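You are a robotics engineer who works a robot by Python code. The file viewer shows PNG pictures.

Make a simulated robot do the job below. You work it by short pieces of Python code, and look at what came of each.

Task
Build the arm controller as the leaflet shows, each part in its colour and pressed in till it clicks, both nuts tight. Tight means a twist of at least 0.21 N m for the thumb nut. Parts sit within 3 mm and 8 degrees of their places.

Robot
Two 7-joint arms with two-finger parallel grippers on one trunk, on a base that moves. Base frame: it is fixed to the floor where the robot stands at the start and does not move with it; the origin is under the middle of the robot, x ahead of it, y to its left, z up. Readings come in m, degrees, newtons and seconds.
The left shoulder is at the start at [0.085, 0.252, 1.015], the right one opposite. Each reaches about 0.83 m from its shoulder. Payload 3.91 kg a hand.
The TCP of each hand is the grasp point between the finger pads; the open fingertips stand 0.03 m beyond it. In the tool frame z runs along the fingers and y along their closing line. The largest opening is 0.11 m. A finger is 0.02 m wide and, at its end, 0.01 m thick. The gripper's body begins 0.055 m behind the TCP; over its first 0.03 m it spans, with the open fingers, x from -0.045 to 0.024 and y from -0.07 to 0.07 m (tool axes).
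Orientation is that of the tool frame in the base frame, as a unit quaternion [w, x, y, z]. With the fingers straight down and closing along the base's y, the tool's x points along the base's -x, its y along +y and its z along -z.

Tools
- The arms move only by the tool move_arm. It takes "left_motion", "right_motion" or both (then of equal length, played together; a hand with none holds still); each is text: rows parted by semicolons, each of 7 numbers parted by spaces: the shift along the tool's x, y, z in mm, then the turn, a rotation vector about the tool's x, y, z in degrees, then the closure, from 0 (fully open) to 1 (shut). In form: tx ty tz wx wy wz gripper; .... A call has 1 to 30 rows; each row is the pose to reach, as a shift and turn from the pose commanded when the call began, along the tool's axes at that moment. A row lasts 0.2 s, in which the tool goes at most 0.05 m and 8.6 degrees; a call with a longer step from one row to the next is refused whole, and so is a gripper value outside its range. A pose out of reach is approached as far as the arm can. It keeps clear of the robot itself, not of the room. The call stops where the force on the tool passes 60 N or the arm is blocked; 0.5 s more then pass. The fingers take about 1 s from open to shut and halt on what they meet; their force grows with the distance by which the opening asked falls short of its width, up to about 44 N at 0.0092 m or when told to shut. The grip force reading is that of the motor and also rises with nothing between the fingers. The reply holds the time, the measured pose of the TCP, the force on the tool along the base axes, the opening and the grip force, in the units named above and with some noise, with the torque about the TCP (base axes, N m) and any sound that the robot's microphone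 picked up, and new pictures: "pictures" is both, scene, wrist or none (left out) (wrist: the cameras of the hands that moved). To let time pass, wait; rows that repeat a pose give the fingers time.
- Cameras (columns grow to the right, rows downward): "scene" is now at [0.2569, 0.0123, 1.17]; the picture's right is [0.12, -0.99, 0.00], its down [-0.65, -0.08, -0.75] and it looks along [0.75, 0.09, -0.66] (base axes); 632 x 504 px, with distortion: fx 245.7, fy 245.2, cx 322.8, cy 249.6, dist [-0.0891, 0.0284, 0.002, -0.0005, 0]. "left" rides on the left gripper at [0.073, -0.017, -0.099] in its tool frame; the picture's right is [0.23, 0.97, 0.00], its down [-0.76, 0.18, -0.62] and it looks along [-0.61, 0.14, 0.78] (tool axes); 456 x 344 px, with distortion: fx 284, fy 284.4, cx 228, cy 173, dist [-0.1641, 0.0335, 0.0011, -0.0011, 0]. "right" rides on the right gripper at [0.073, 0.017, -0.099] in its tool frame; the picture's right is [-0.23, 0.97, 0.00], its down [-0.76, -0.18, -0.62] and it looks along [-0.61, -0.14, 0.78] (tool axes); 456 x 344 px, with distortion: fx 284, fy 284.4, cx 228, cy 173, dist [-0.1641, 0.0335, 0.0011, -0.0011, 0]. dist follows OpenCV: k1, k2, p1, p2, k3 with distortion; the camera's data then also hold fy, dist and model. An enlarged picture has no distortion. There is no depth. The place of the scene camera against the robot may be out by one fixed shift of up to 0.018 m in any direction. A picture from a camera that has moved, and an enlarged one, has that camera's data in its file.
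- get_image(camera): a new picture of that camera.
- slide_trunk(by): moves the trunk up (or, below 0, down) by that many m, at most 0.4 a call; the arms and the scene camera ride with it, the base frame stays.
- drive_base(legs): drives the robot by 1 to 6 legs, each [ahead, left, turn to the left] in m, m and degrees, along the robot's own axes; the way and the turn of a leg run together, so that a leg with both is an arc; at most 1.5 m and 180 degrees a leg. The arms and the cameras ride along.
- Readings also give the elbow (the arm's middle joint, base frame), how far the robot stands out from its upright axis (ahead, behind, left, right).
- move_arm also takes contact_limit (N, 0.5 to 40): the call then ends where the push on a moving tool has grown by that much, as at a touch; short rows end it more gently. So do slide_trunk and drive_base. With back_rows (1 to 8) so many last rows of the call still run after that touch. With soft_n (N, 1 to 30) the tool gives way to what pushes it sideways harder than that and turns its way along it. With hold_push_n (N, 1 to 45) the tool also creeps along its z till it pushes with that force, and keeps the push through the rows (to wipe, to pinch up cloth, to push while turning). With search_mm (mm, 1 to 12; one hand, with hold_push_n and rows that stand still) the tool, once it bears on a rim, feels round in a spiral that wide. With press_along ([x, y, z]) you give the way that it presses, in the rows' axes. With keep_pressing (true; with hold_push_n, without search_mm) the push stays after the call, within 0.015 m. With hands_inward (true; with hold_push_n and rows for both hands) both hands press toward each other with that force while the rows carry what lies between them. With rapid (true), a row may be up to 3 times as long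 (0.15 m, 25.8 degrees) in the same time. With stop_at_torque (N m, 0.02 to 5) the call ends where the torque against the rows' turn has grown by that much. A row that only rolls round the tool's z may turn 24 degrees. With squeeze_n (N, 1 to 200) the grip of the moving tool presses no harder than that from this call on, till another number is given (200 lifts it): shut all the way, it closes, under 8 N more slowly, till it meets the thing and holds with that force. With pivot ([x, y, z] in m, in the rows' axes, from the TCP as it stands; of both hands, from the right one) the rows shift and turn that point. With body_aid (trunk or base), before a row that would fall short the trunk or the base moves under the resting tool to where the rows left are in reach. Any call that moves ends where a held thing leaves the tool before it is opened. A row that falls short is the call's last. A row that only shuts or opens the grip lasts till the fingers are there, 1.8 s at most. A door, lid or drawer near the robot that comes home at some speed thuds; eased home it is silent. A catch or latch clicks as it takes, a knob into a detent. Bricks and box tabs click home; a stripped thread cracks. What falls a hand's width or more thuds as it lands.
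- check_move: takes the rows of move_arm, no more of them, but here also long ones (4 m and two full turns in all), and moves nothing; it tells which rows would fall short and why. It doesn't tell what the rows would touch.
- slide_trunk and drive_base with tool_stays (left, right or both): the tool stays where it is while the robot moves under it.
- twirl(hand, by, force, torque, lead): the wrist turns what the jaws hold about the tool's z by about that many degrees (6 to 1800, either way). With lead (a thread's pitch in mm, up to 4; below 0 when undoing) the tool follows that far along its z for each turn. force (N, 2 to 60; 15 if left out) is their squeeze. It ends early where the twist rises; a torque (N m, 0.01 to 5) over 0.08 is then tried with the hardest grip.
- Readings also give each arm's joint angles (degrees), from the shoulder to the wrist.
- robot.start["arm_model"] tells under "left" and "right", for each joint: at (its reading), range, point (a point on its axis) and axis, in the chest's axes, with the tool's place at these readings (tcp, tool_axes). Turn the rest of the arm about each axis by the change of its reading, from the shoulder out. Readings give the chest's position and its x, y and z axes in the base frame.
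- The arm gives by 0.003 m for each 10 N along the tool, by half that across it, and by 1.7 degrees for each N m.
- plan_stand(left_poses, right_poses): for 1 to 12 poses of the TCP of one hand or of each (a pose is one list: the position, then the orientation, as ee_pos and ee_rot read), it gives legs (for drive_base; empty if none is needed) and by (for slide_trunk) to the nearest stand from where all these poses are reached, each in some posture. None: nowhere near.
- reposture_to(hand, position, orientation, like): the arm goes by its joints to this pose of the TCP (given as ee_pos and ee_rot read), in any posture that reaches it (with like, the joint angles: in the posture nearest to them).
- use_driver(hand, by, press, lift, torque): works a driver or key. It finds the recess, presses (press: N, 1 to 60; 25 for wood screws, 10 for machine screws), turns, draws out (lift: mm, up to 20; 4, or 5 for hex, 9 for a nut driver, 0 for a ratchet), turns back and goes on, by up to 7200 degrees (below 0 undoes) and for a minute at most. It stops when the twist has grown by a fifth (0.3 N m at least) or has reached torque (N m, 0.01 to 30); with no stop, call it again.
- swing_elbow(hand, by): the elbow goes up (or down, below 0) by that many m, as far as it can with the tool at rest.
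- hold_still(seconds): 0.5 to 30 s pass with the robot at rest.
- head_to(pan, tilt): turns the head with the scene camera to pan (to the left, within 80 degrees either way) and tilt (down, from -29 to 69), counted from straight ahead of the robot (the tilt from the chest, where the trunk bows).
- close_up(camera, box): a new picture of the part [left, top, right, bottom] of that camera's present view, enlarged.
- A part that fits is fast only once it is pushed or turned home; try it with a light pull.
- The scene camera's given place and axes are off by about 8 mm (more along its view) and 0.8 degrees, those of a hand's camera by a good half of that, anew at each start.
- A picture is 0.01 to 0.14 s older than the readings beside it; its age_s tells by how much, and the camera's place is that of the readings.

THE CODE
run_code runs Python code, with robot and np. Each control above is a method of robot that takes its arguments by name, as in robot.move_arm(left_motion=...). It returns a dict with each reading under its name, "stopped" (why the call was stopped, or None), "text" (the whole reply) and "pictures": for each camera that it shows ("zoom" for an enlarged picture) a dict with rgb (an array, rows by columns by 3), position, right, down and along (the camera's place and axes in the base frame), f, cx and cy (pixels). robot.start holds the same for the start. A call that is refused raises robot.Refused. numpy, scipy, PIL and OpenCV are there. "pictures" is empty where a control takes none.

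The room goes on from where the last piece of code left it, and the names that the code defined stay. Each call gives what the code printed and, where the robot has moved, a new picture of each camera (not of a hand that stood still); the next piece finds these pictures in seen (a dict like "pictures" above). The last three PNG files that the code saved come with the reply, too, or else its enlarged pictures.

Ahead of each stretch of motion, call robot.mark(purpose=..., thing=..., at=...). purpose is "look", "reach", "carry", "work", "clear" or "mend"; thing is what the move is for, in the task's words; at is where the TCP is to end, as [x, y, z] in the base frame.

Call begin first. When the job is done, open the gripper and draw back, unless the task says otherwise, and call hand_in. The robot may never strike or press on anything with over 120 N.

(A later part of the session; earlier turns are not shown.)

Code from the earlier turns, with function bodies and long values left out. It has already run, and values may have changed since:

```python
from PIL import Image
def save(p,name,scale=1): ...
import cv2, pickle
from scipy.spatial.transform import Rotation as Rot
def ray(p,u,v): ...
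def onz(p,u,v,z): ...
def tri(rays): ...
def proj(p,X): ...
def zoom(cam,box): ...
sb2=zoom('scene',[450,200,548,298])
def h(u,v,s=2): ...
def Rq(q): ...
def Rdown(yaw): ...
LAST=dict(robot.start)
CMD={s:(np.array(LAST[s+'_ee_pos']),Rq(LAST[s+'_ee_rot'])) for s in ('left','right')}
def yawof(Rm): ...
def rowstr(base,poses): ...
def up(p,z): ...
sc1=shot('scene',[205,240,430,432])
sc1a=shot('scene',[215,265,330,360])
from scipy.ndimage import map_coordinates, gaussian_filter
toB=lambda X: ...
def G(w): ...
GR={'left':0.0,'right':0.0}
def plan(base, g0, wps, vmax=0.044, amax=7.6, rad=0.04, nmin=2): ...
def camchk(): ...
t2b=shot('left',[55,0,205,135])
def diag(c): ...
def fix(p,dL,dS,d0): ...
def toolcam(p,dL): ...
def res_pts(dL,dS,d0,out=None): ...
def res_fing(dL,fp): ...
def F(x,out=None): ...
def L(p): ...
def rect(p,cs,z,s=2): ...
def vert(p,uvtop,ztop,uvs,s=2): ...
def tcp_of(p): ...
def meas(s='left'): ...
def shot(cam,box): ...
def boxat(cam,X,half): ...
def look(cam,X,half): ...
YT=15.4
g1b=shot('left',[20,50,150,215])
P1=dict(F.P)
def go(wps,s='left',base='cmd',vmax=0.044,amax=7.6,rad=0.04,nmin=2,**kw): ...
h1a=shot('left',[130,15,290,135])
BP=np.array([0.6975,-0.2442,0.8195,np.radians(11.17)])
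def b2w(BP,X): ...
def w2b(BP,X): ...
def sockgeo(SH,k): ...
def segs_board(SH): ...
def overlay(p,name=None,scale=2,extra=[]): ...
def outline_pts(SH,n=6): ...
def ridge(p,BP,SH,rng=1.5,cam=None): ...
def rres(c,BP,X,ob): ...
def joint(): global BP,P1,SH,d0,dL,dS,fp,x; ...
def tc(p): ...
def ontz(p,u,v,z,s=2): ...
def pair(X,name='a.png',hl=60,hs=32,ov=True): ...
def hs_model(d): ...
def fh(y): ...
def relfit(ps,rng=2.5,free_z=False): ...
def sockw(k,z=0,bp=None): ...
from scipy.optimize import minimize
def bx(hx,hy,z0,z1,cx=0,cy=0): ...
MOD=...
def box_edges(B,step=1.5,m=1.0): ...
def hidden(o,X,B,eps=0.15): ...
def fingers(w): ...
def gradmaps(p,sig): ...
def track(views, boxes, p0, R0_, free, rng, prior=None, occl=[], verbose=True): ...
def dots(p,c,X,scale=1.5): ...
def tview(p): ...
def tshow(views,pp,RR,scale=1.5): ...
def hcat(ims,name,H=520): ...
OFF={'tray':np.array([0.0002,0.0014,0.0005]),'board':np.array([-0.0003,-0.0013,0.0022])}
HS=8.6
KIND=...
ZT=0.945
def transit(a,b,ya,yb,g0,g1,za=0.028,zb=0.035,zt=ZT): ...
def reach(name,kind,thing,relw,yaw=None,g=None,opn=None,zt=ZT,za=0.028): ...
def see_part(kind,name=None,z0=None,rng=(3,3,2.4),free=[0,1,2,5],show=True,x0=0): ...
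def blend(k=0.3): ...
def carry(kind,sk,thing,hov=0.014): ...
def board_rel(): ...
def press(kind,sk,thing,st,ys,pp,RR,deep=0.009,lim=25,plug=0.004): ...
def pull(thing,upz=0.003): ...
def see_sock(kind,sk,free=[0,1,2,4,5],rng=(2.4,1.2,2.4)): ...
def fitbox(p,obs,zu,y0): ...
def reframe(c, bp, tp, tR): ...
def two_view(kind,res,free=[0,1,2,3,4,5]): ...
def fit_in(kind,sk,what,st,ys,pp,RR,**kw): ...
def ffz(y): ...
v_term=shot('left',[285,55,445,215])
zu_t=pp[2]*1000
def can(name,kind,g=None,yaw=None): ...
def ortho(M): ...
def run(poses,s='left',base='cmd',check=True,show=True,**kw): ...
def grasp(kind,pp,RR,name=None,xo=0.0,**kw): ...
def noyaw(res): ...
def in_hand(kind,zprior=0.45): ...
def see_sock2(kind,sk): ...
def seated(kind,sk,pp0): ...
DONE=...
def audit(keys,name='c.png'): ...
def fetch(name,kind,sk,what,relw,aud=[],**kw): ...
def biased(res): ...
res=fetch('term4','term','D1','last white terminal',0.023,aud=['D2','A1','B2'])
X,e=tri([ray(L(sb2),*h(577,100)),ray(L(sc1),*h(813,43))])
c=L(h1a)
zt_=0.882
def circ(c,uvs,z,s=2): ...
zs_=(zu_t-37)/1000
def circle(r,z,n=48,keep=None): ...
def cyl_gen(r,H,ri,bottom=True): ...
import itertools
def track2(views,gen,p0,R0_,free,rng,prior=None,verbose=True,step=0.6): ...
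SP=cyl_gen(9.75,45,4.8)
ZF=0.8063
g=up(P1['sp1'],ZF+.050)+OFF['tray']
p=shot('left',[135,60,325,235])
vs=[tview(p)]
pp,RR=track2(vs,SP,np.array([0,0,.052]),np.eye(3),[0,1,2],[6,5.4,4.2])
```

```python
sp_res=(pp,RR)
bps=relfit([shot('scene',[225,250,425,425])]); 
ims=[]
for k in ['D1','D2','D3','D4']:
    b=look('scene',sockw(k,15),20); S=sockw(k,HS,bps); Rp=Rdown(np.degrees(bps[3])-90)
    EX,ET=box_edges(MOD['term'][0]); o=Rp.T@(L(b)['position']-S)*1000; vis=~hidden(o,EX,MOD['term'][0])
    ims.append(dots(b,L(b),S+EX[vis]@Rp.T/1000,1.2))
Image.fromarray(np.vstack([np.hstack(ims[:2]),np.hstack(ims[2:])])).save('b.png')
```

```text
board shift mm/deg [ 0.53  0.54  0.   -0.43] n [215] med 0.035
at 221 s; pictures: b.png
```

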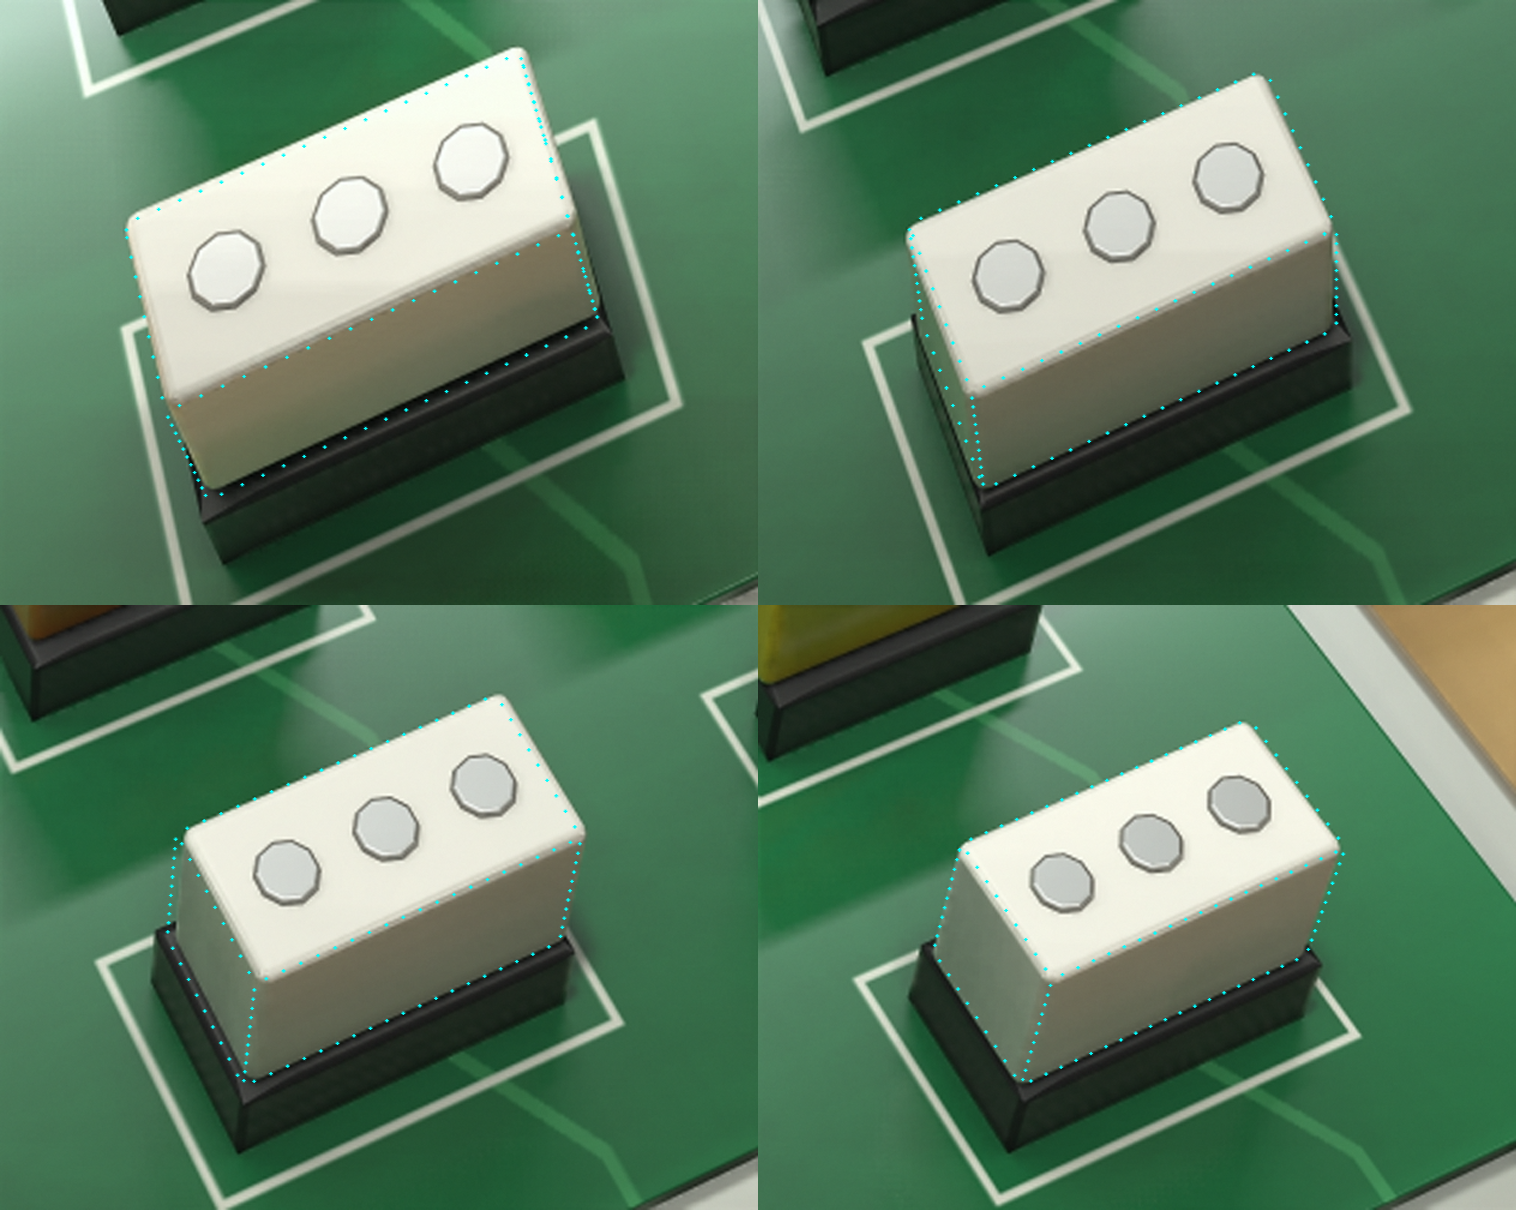

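```python
BP=bps.copy(); YB=np.degrees(BP[3])
CMD['right']=(np.array(LAST['right_ee_pos']),Rdown(yawof(Rq(LAST['right_ee_rot'])))); PARK=CMD['right']
top=sockw('D1',HS+18); t=top+[0,0,0.030+0.020]; print(top,t)
wps=[(up(t+[-0.01,-0.06,0],0.95),Rdown(YB),1),(t+[0,0,0.025],Rdown(YB),1),(t,Rdown(YB),1)]
c=robot.check_move(right_motion=rowstr(CMD['right'],plan(CMD['right'],0,wps))); print(c['text'])
assert 'short' not in c['text']
robot.mark(purpose='mend',thing='press the front-left white terminal fully home',at=[float(v) for v in top+[0,0,0.03]])
r=go(wps,s='right'); print(r['left_ee_pos'])
z=zoom('right',[140,60,320,200]); z['cam']='right'; save(z,'a.png',1.5); save(look('scene',top,50),'b.png')
```

```text
[ 0.6072 -0.1694  0.8472] [ 0.6072 -0.1694  0.8972]
every row is in reach
t 223.6 stop None p [ 0.6085 -0.1703  0.8976] yaw 10.67 z-ax [ 0.0042 -0.0016] F [0.3, 0.4, 0.0] w 0.0004 gf 33.7 q [133.9, -1.7, -86.1, 99.5, -80.5, 92.1, -108.6]
[0.7374, 0.3805, 0.8597]
at 224 s; pictures: scene, right, a.png, b.png
```

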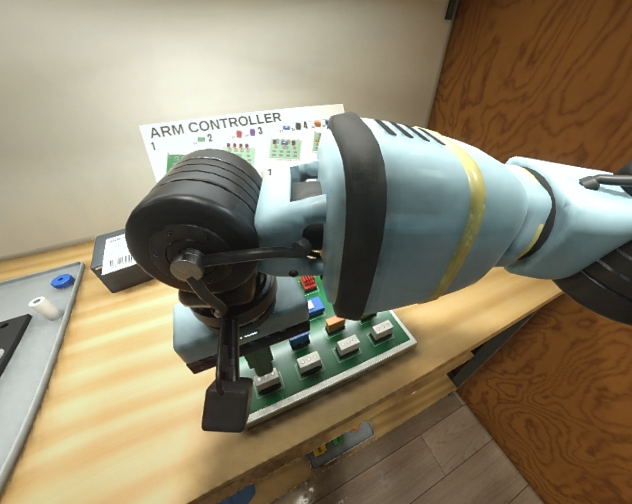

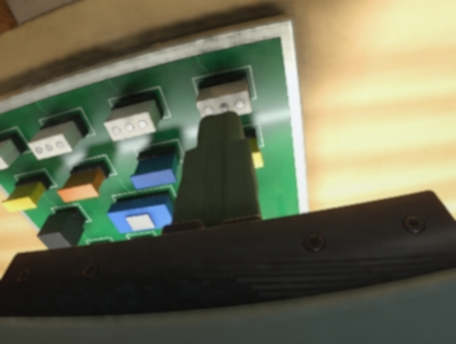

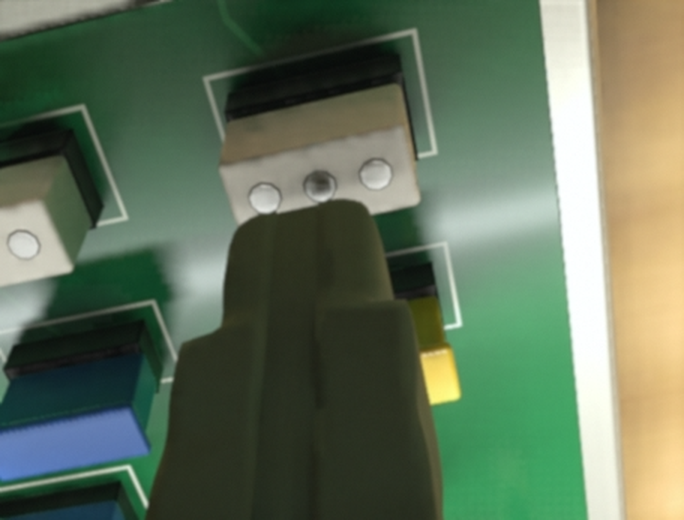

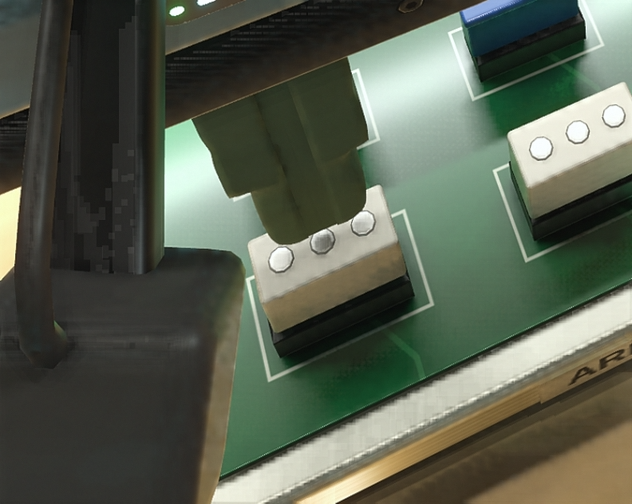

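```python
Rr=CMD['right'][1]; zt0=top[2]+0.030
zz=[zt0+0.014,zt0+0.009,zt0+0.005]+list(np.arange(zt0+0.002,zt0-0.0135,-0.003))
r=run([(up(t,z),Rr,1) for z in zz],s='right',contact_limit=25); print(zz[-1])
save(look('scene',top,30),'b.png')
```

```text
t 226.2 stop stopped in row 9 (right hand): the force on the tool changed by as much as was asked; the commanded pose now lies on the row's line, as far along as the tool got p [ 0.6089 -0.1693  0.8768] yaw 10.67 z-ax [0.0096 0.0049] F [0.9, 0.1, 3.2] w 0.0004 gf 33.7 q [132.0, -1.6, -87.7, 100.4, -83.1, 90.4, -108.0]
    ["stopped in row 9 (right hand): the force on the tool changed by as much as was asked; the commanded pose now lies on the row's line, as far along as the tool got"]
0.8641523975520755
at 226 s; pictures: scene, right, b.png
```

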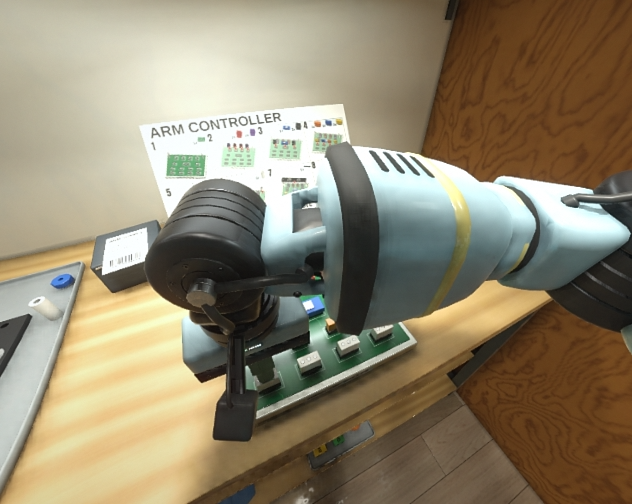

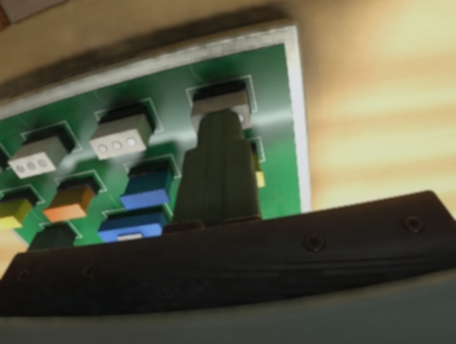

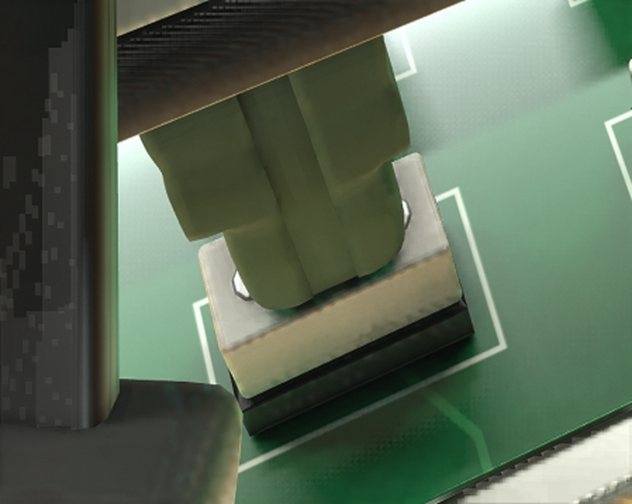

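```python
def seatpic(k,bps,scale=1.2,half=20):
    b=look('scene',sockw(k,15),half); S=sockw(k,HS,bps); Rp=Rdown(np.degrees(bps[3])-90); Bs=MOD[DONE[k]]
    EX=np.concatenate([box_edges(B)[0] for B in Bs]); o=Rp.T@(L(b)['position']-S)*1000; vis=np.ones(len(EX),bool)
    for B in Bs: vis&=~hidden(o,EX,B)
    return dots(b,L(b),S+EX[vis]@Rp.T/1000,scale)
bps=relfit([shot('scene',[225,290,425,425])])
Image.fromarray(np.hstack([seatpic('D1',bps),seatpic('D2',bps)])).save('b.png')
```

```text
board shift mm/deg [-0.11 -0.02 -0.   -0.01] n [49] med 0.025
at 226 s; pictures: b.png
```

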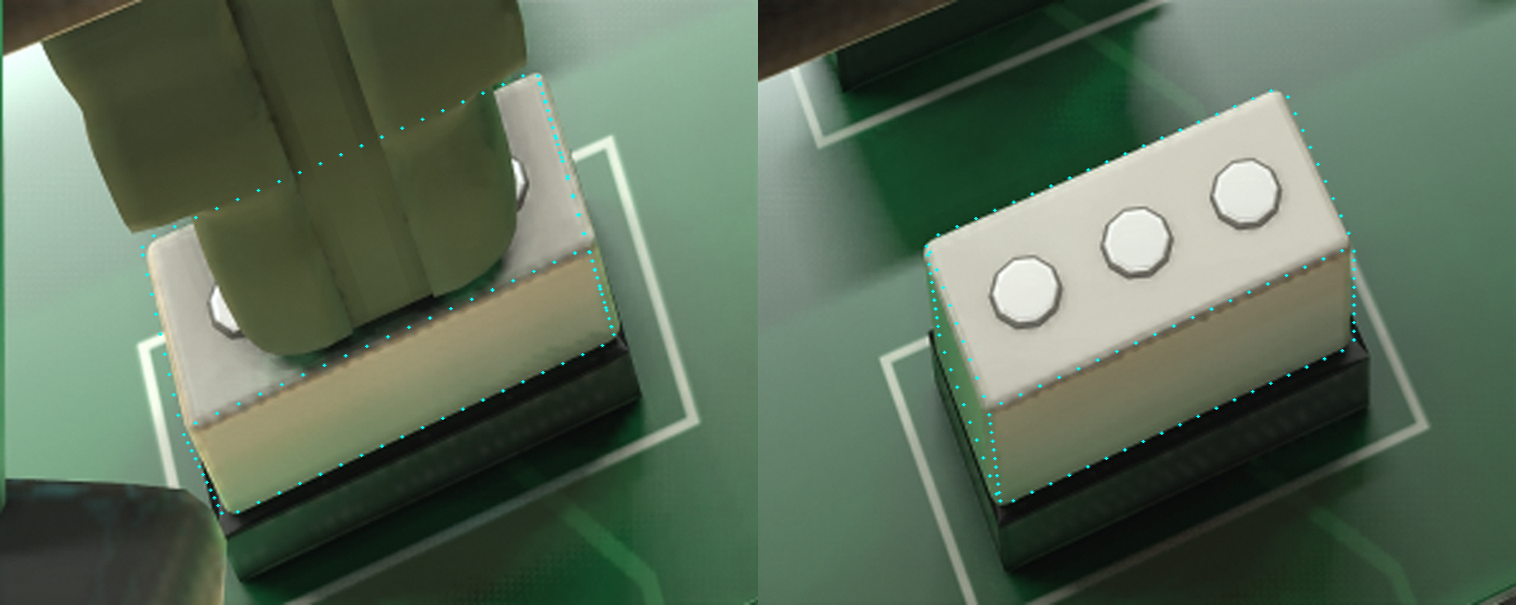

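```python
CMD['right']=(CMD['right'][0],Rr); cp=CMD['right'][0]
robot.mark(purpose='clear',thing='right hand back from the terminal',at=[float(v) for v in PARK[0]])
r=go([(cp+[0,0,0.035],Rr,1),(up(cp+[-0.01,-0.06,0],0.95),Rr,0.9),(PARK[0],PARK[1],0)],s='right')
audit(['D1'],None)
p=shot('left',[135,60,325,235]); vs=[tview(p)]; pp,RR=track2(vs,SP,sp_res[0],np.eye(3),[0,1,2],[2.4,2.4,2.4])
def grasp_at(X,pp,yaw,zg,w,**kw):
    cp,cR=CMD['left']; cp2=np.array(X)-cR@pp; print('tray arrival error',np.round((cp2-cp)*1000,1)); CMD['left']=(cp2,cR)
    Rg=Rdown(yaw); g=X-Rg@np.array([0,-0.0002,zg])
    return run([(g,Rg,GR['left']),(g,Rg,G(w+0.008)),(g,Rg,1.0)],check=False,**kw)
robot.mark(purpose='reach',thing='first white spacer in the tray',at=[float(v) for v in up(P1['sp1'],ZF+.05)])
r=grasp_at(up(P1['sp1'],ZF),pp,YT,0.050,0.0195); assert abs(r['left_width']-0.018)<0.0025
def stud(i,z=61.6,bp=None): return b2w(BP if bp is None else bp,[66,115 if i==1 else -115,z])[0]
def carry_stud(i,zg,thing,hov=0.012,zt=0.972,yaw=None):
    cp,cR=CMD['left']; t=stud(i)+[0,0,zg+hov]
    robot.mark(purpose='carry',thing=thing,at=[float(v) for v in t])
    r=go(transit(cp,t,yawof(cR),YB-90 if yaw is None else yaw,1,1,za=0.025,zb=0.008,zt=max(zt,t[2]+0.02)),rad=0.035); blend(); return r
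r=carry_stud(2,0.050,'first spacer to the right stud')
def see_stud(i,gen,p0,free=[0,1,2,4],rng=[3,1.2,3,0],half=30,prior=None):
    see_sock.bps=bps=relfit([shot('scene',[225,250,425,425])]); see_sock.bpl=bpl=board_rel(); tp,tR=meas(); st=tR.T@(stud(i,bp=bpl)-tp)
    a=shot('left',[135,60,325,235]); b=look('scene',tp+tR@p0+[0,0,0.006],half)
    vs=[tview(a),(b,reframe(L(b),bps,tp,tR),(np.zeros(3),np.eye(3)),a['w'])]
    pp,RR=track2(vs,gen,p0,np.eye(3),free,rng,prior)
    ims=tshow(vs,pp,RR); 
    for v,im in zip(vs,ims):
        for u,v_ in proj(v[1],st+circle(3.15,0,16)[0]/1000): cv2.circle(im,(int((u+.5)*1.5),int((v_+.5)*1.5)),2,(255,0,0),-1)
    hcat(ims,'a.png',520); print('stud top in tool',np.round(st*1000,2),'stud-part',np.round((st-pp)*1000,2),'tilt',tR[:2,2]); see_stud.vs=vs
    return st,pp,RR
st,pp,RR=see_stud(2,SP,np.array([0,0,.050]))
```

```text
t 229.6 stop None p [ 0.4657 -0.6041  1.0004] yaw -19.58 z-ax [0.001  0.0059] F [0.5, 0.3, 0.3] w 0.1095 gf 0.0 q [137.0, 73.8, -70.5, 120.9, -69.4, 114.3, -127.8]
board shift mm/deg [-0.05 -0.02 -0.03 -0.  ] n [216] med 0.036
D1 off (tool axes, z down) [-0.46 -0.56 -1.64] [-1.4 -0.1 -0.3] 4.5
track [-0.08  0.15  0.11] score 3.51 [157] -> [ 2.85  1.09 52.89] [0. 0. 0.]
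tray arrival error [ 1.  -0.3  0.9]
t 230.7 stop None p [0.7342 0.3806 0.8596] yaw 15.34 z-ax [ 0.0021 -0.0007] F [-0.1, -0.1, 0.1] w 0.0183 gf 43.8 q [126.3, 107.2, -86.1, 98.5, 90.3, -95.3, 26.2]
t 235.6 stop None p [ 0.7816 -0.3459  0.9459] yaw -79.26 z-ax [-0.001   0.0027] F [0.0, 0.7, 0.0] w 0.0183 gf 44.2 q [134.7, 0.5, -84.1, 57.0, 95.2, -100.5, -2.3]
meas-cmd [-2.8 -1.6  1.7] [ 0.15  0.06 -0.11]
board shift mm/deg [-0.06 -0.13  0.01  0.  ] n [211] med 0.039
board shift mm/deg [-1.09 -0.86 -0.96  0.13] n [45, 20] med 0.028
track [-1.65 -0.15  2.33  0.49] score 4.15 [98, 66] -> [-1.65 -0.15 52.33] [0.   0.49 0.  ]
stud top in tool [ 0.33  2.11 64.69] stud-part [ 1.98  2.26 12.36] tilt [-0.001   0.0027]
at 236 s; pictures: scene, right, left, a.png
```

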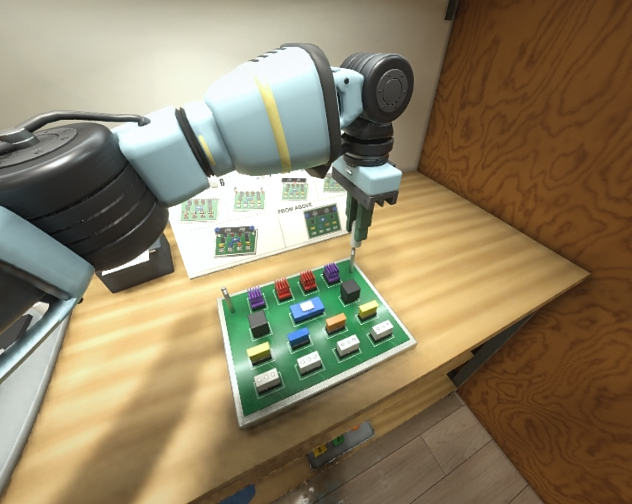

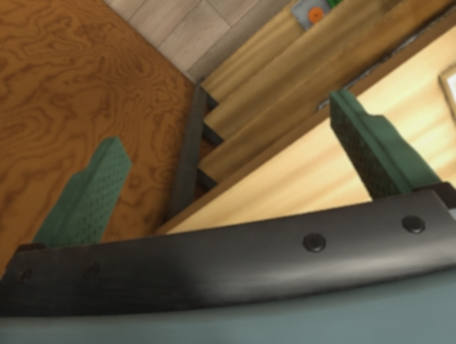

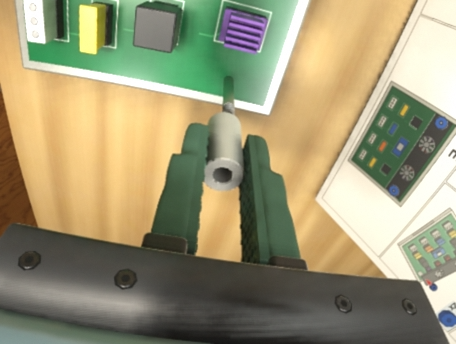

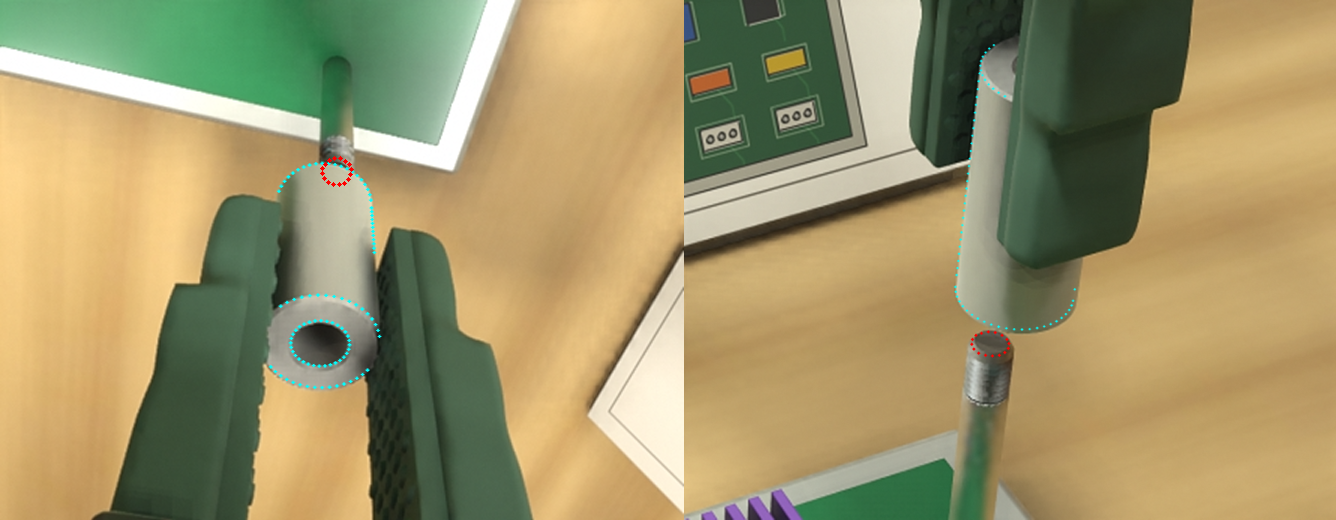

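```python
def slide_on(i,st,pp,RR,zend,thing,lim=10,yaw=None,extra=0.0008):
    cp,cR=CMD['left']; S=stud(i); CMD['left']=(S-cR@st,cR); print('arrival error',np.round((CMD['left'][0]-cp)*1000,1)); cp=CMD['left'][0]
    Rg=Rdown(yawof(cR) if yaw is None else yaw); t=S-Rg@pp; z0=cp[2]-t[2]; D=(61.6-zend)/1000+extra
    robot.mark(purpose='carry',thing=thing,at=[float(v) for v in t-[0,0,D]])
    zz=[max(z0-.003,0.006),0.005,0.002,-0.001,-0.004]+list(np.linspace(-0.004,-D+0.003,max(2,int(np.ceil((D-0.007)/0.005))+1))[1:])+[-D]
    slide_on.end=(t-[0,0,D],Rg)
    return run([(t+[0,0,z],Rg,1) for z in zz],contact_limit=lim)
r=slide_on(2,st,pp,RR,0,'first spacer down the right stud')
hcat([shot('left',[135,60,325,235])['rgb'],look('scene',stud(2,30),35)['rgb']],'a.png')
```

```text
arrival error [-2.  -0.8  2.7]
t 239.4 stop None p [ 0.7821 -0.3409  0.8731] yaw -79.35 z-ax [ 0.001  -0.0026] F [-4.8, -0.9, 5.0] w 0.0183 gf 43.6 q [128.4, 2.8, -87.6, 61.8, 92.0, -93.9, -0.7]
at 239 s; pictures: scene, left, a.png
```

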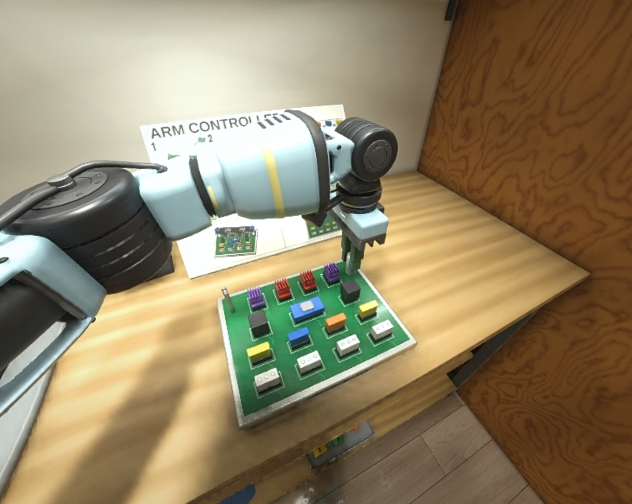

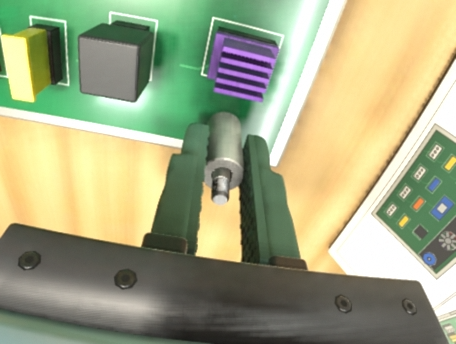

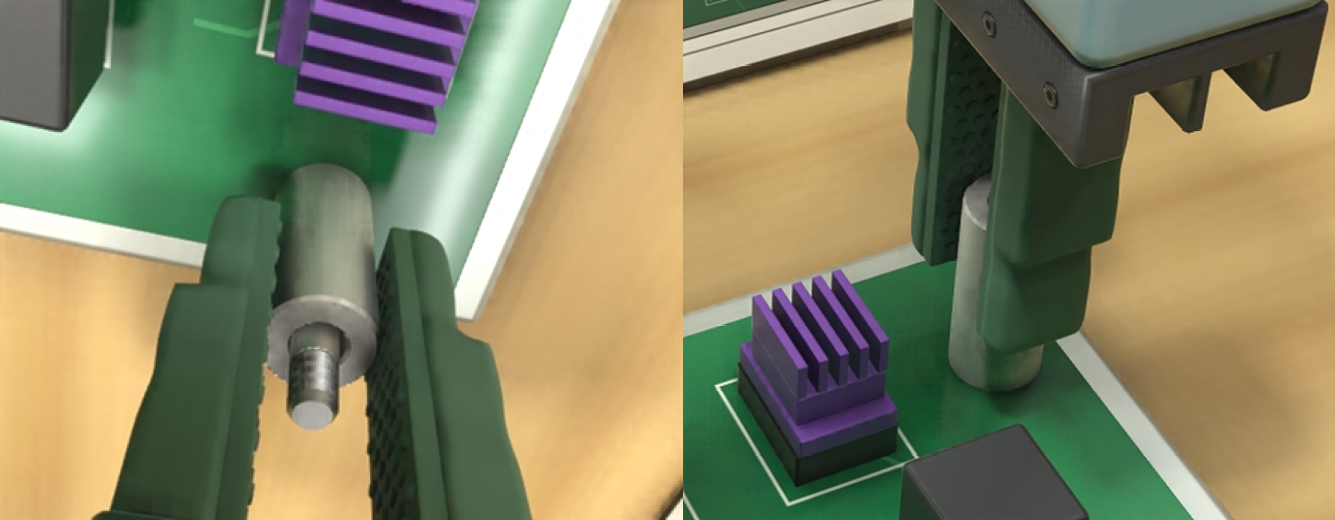

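```python
def transit(a,b,ya,yb,g0,g1,za=0.028,zb=0.035,zt=ZT):
    a=np.array(a);b=np.array(b); m=(a+b)/2; m[0]=np.clip(m[0],0.69,0.76); m[1]=0.06 if (a[1]-.06)*(b[1]-.06)<0 else m[1]; m[2]=zt+0.01
    da=m-a;da[2]=0;da/=np.linalg.norm(da); db=m-b;db[2]=0;db/=np.linalg.norm(db)
    return [(a+[0,0,za],Rdown(ya),g0),(up(a+da*0.012,zt),Rdown(ya+(yb-ya)*.04),g0),(m,Rdown((ya+yb)/2),(g0+g1)/2),(up(b+db*0.012,zt),Rdown(yb-(yb-ya)*.04),g1),(b+[0,0,zb],Rdown(yb),g1),(b,Rdown(yb),g1)]
OFF['tray']=np.array([0.001,0.0,0.002])
g=up(P1['sp2'],ZF+.050)+OFF['tray']
r=reach('sp2','sp','second white spacer in the tray',0.034,g=g,za=0.058,zt=0.955); blend()
p=shot('left',[135,60,325,235]); vs=[tview(p)]; pp,RR=track2(vs,SP,np.array([0,0,.052]),np.eye(3),[0,1,2],[6,5.4,4.2]); hcat(tshow(vs,pp,RR)+[look('scene',stud(2,30),30)['rgb']],'a.png')
v_nut2=shot('left',[150,170,290,270]); v_bar2=shot('left',[280,0,456,150])
```

```text
released 0.0345 [0.3, 0.9, 0.2] []
t 245.4 stop None p [0.8116 0.2064 0.8554] yaw 15.45 z-ax [-0.0001  0.0001] F [-0.7, 0.7, 1.3] w 0.0393 gf 0.1 q [121.7, 85.0, -82.5, 102.6, 90.7, -94.5, 52.6]
meas-cmd [-0.6  0.8 -2.9] [0.   0.01 0.05]
track [ 2.81 -1.58 -4.55] score 3.29 [158] -> [ 2.81 -1.58 47.45] [0. 0. 0.]
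at 245 s; pictures: scene, left, a.png
```

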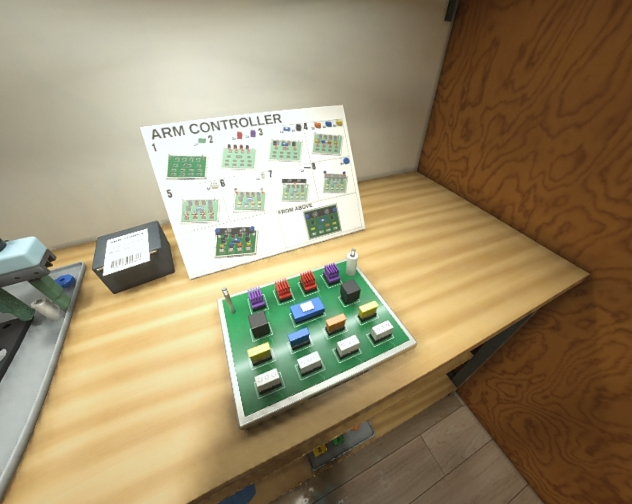

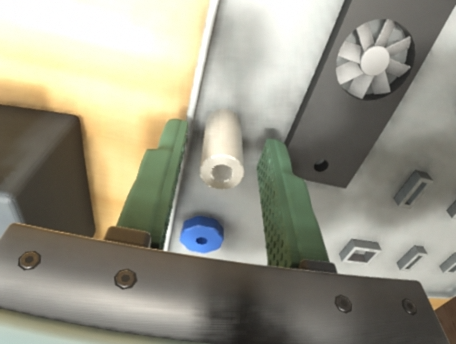

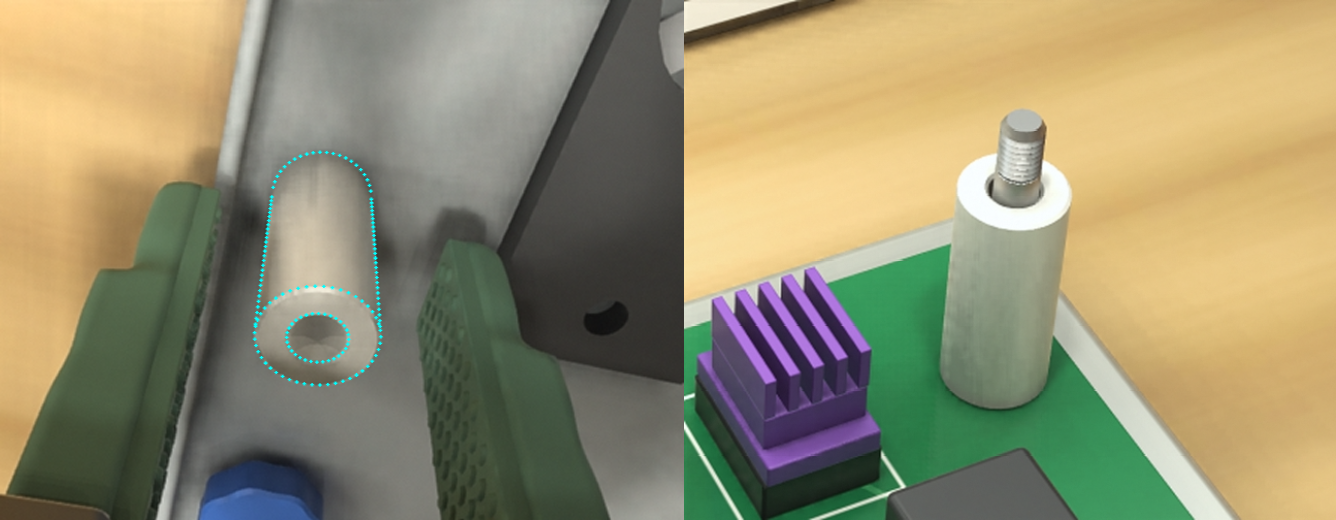

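```python
SP=cyl_gen(9.9,45,4.85)
pp,RR=track2(vs,SP,pp,np.eye(3),[0,1,2],[1.8,1.2,2.4])
r=grasp_at(up(P1['sp2'],ZF),pp,YT,0.050,0.0195); assert abs(r['left_width']-0.018)<0.0025
r=carry_stud(1,0.050,'second spacer to the left stud',zt=0.95)
st,pp,RR=see_stud(1,SP,np.array([0,0,.050]))
```

```text
track [-1.08  0.24  1.41] score 3.29 [158] -> [ 1.73 -1.34 48.86] [0. 0. 0.]
tray arrival error [ 0.3  1.8 -3.1]
t 246.5 stop None p [0.8109 0.2041 0.857 ] yaw 15.57 z-ax [-0.0005  0.0011] F [-0.2, -0.8, -0.3] w 0.0187 gf 44.0 q [121.8, 84.9, -82.3, 102.9, 90.8, -94.7, 53.1]
t 250.4 stop None p [ 0.7406 -0.12    0.9485] yaw -79.17 z-ax [ 0.0075 -0.0067] F [0.0, 0.0, -0.5] w 0.0187 gf 44.0 q [135.6, 42.3, -83.3, 108.8, 102.1, -100.2, 8.4]
meas-cmd [-0.6 -1.5  4.3] [-0.38 -0.43 -0.02]
board shift mm/deg [ 0.05 -0.03 -0.01  0.  ] n [216] med 0.037
board shift mm/deg [-0.4  -0.23  0.59 -0.02] n [135, 21] med 0.041
track [-0.45  0.1   2.34  1.01] score 4.36 [114, 37] -> [-0.45  0.1  52.34] [0.   1.01 0.  ]
stud top in tool [ 1.73  0.07 65.74] stud-part [ 2.18 -0.03 13.4 ] tilt [ 0.0075 -0.0067]
at 250 s; pictures: scene, left, a.png
```

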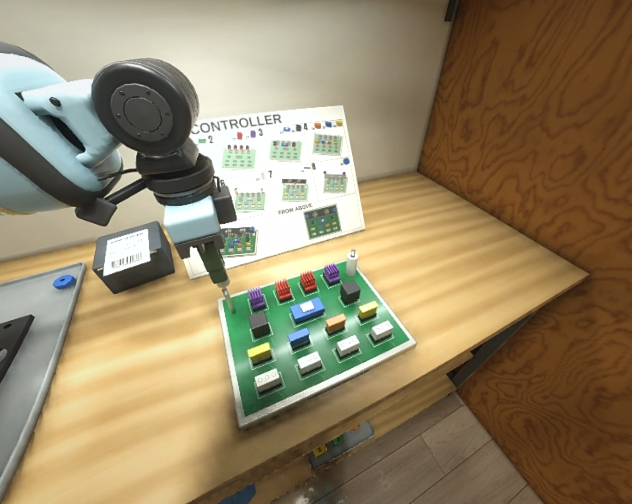

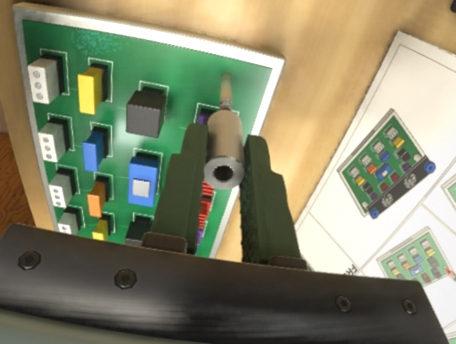

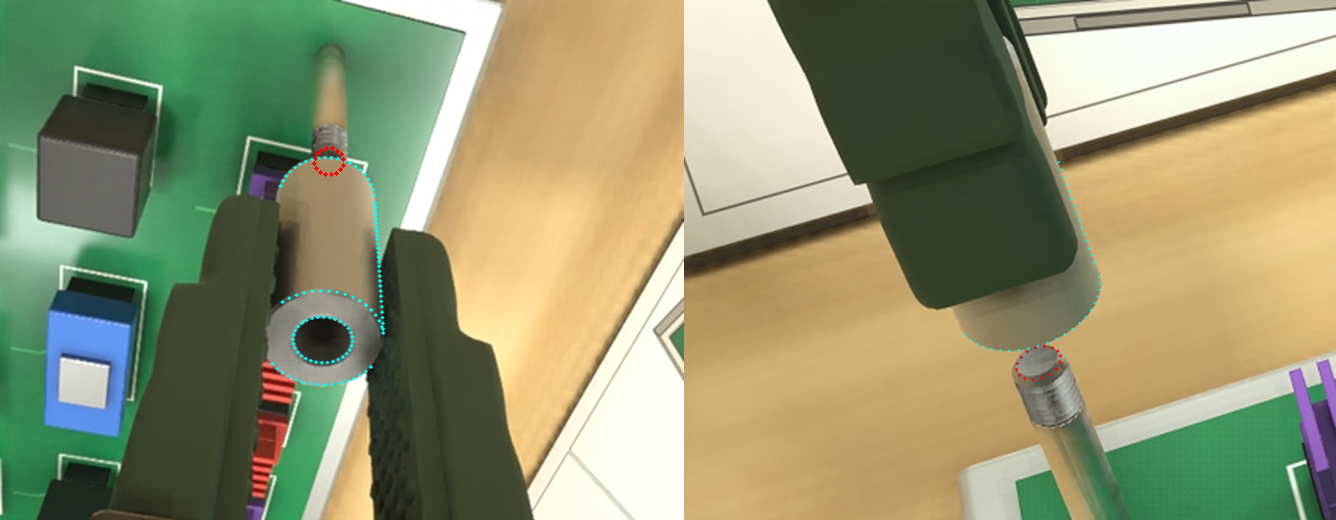

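```python
r=slide_on(1,st,pp,RR,0,'second spacer down the left stud')
hcat([shot('left',[135,60,325,235])['rgb'],look('scene',stud(1,30),35)['rgb']],'a.png')
```

```text
arrival error [ 0.1 -1.6  3.7]
t 254.3 stop None p [ 0.7404 -0.1171  0.8727] yaw -79.18 z-ax [ 0.0016 -0.0006] F [-1.3, -1.5, 6.2] w 0.0187 gf 44.1 q [129.6, 44.1, -88.0, 112.2, 95.1, -93.5, 8.7]
at 254 s; pictures: scene, left, a.png
```

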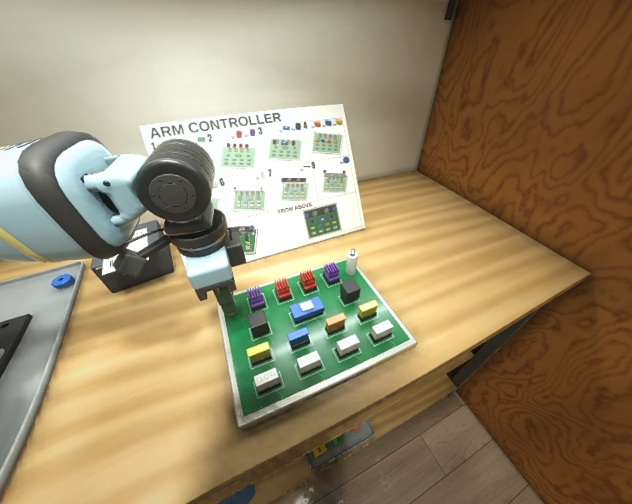

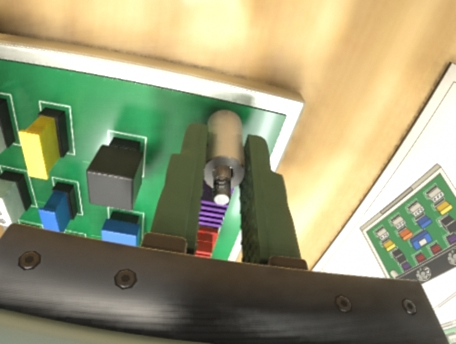

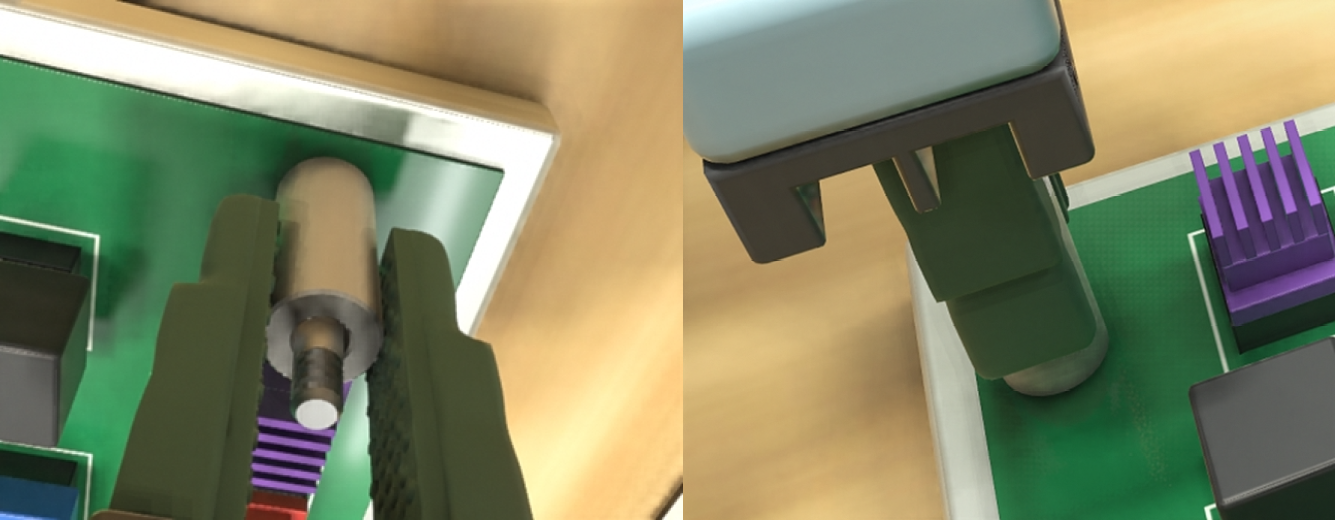

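```python
print('fan hole',circ(L(g1b),[(343,545),(370,497),(450,490),(540,520),(607,600),(590,655),(520,673),(400,632)],.8150))
BC=up((P1['h1']+P1['h2'])/2,ZF); YBAR=np.degrees(np.arctan2(*(P1['h2']-P1['h1'])[[1,0]])); print(BC,YBAR)
def bar_gen(o):
    B=bx(127.3,24.8,-8.3,0); X,T_=box_edges(B,step=3.0); m=~hidden(o,X,B); out=[(X[m],T_[m])]
    for cx in (-48,48):
        X,T_=circle(RF,-8.3,60); out.append((X+[cx,0,0],T_))
    for cx in (-115,115):
        X,T_=circle(4.65,-8.3,24); out.append((X+[cx,0,0],T_))
    return map(np.concatenate,zip(*out))
RF=19.0
KIND['bar']=dict(zg=.031,open=.068,w=.050)
g=BC+[0,0,0.039]
r=reach('h1','bar','fan bar in the tray',0.034,g=g,yaw=YBAR,za=0.058,zt=0.95); blend()
a=shot('left',[95,0,365,260]); vs=[tview(a)]; pp,RR=track2(vs,bar_gen,np.array([0,0,.039]),np.eye(3),[0,1,2,5],[5.6,4.8,4.0,0],step=0.8)
hcat(tshow(vs,pp,RR,2)+[look('scene',stud(1,30),30)['rgb']],'a.png',690)
```

```text
fan hole (array([644.1, 228. ]), 41.1)
[0.6909 0.2398 0.8063] 14.66252653770186
released 0.0334 [-0.1, 0.5, 0.4] []
t 259.5 stop None p [0.6901 0.2404 0.8471] yaw 14.43 z-ax [-0.0035 -0.0017] F [0.1, 0.9, 0.3] w 0.0682 gf 0.0 q [136.0, 106.6, -95.4, 125.4, 90.7, -96.2, 53.0]
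meas-cmd [-0.8  0.6  1.8] [-0.1   0.2  -0.23]
track [-2.42 -0.24  0.78 -0.24] score 3.83 [216] -> [-2.42 -0.24 39.78] [ 0.    0.   -0.24]
at 260 s; pictures: scene, left, a.png
```

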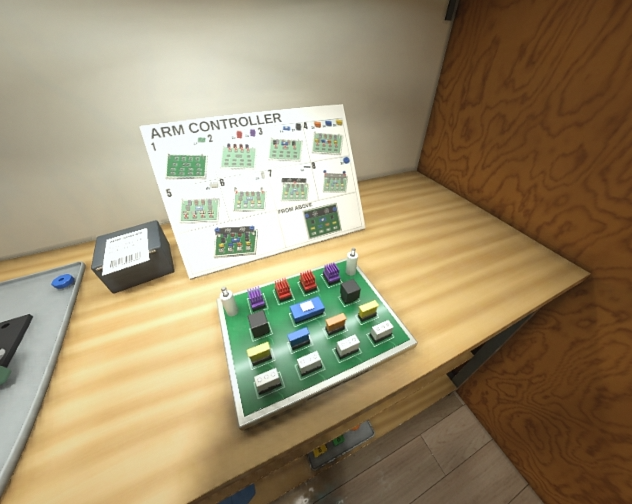

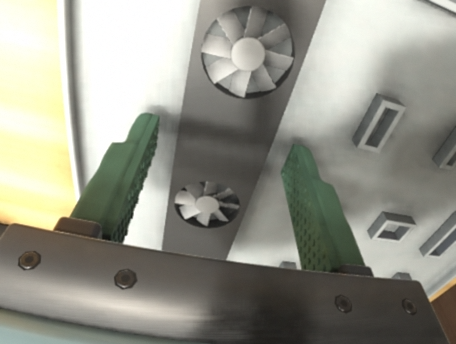

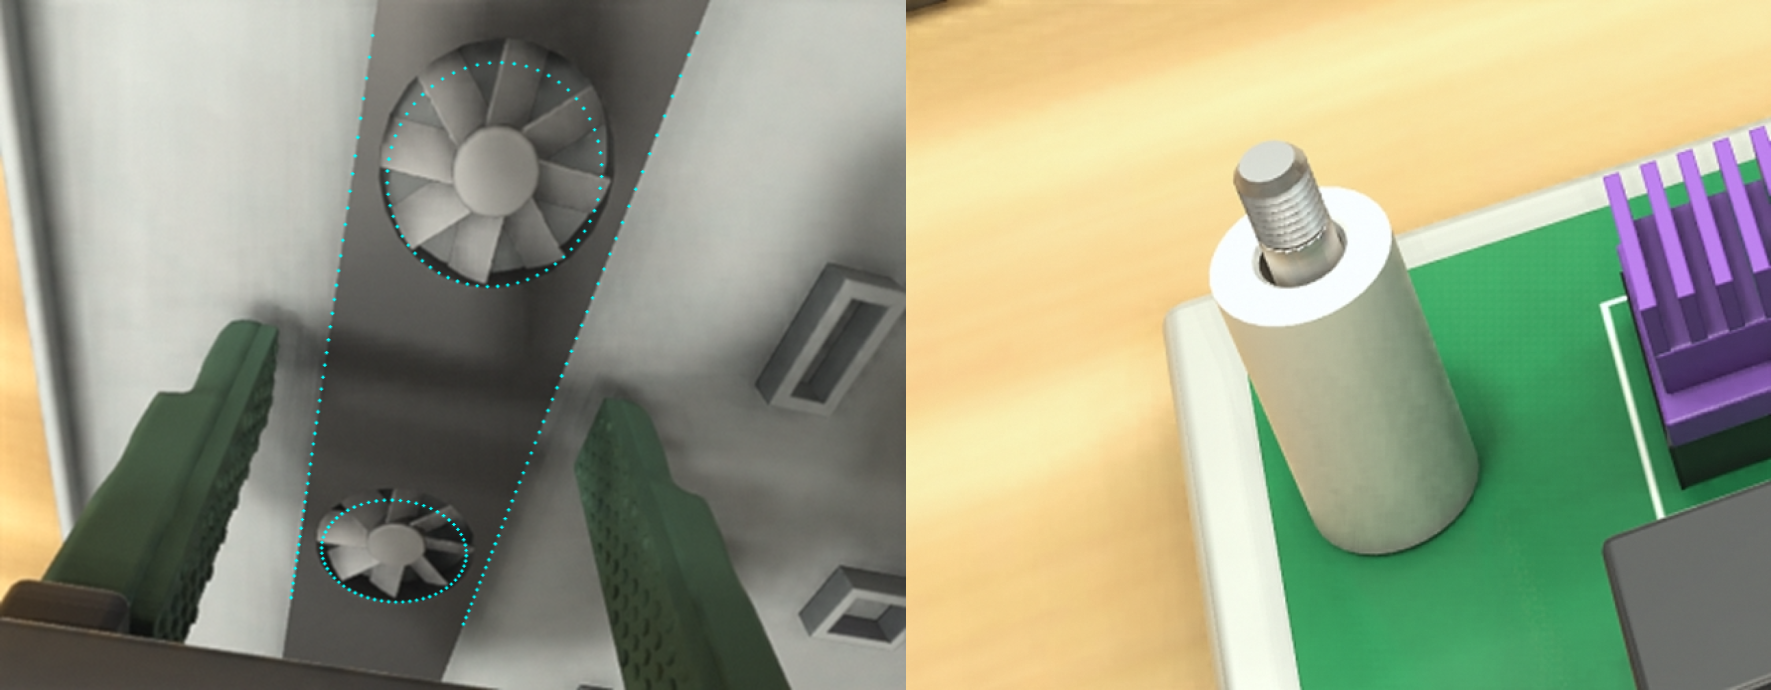

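```python
def bar_gen(o):
    B=bx(127.3,HW,-8.3,0); X,T_=box_edges(B,step=3.0); m=~hidden(o,X,B); out=[(X[m],T_[m])]
    for cx in (-FX,FX):
        X,T_=circle(RF,-8.3,60); out.append((X+[cx,0,0],T_))
    for cx in (-115,115):
        X,T_=circle(4.65,-8.3,24); out.append((X+[cx,0,0],T_))
    return map(np.concatenate,zip(*out))
for HW,RF,FX in [(25,20.5,48),(25,21,48),(25,21,48.5),(25,20.8,48.3)]:
    print(HW,RF,FX,end=' '); pp,RR=track2(vs,bar_gen,np.array([0,0,.040]),np.eye(3),[0,1,2,4,5],[1.6,0.8,1.6,0,0],step=0.8)
hcat(tshow(vs,pp,RR,2),'a.png',690); _=shot('left',[0,0,456,344])
```

```text
25 20.5 48 track [-1.84 -0.05  1.01 -0.31 -0.21] score 4.14 [216] -> [-1.84 -0.05 41.01] [ 0.   -0.31 -0.21]
25 21 48 track [-1.28 -0.05  1.05 -0.31 -0.22] score 4.28 [216] -> [-1.28 -0.05 41.05] [ 0.   -0.31 -0.22]
25 21 48.5 track [-1.65 -0.06  1.25  0.18 -0.28] score 4.28 [216] -> [-1.65 -0.06 41.25] [ 0.    0.18 -0.28]
25 20.8 48.3 track [-1.32 -0.11  0.65  0.12 -0.32] score 4.28 [216] -> [-1.32 -0.11 40.65] [ 0.    0.12 -0.32]
at 260 s; pictures: a.png
```

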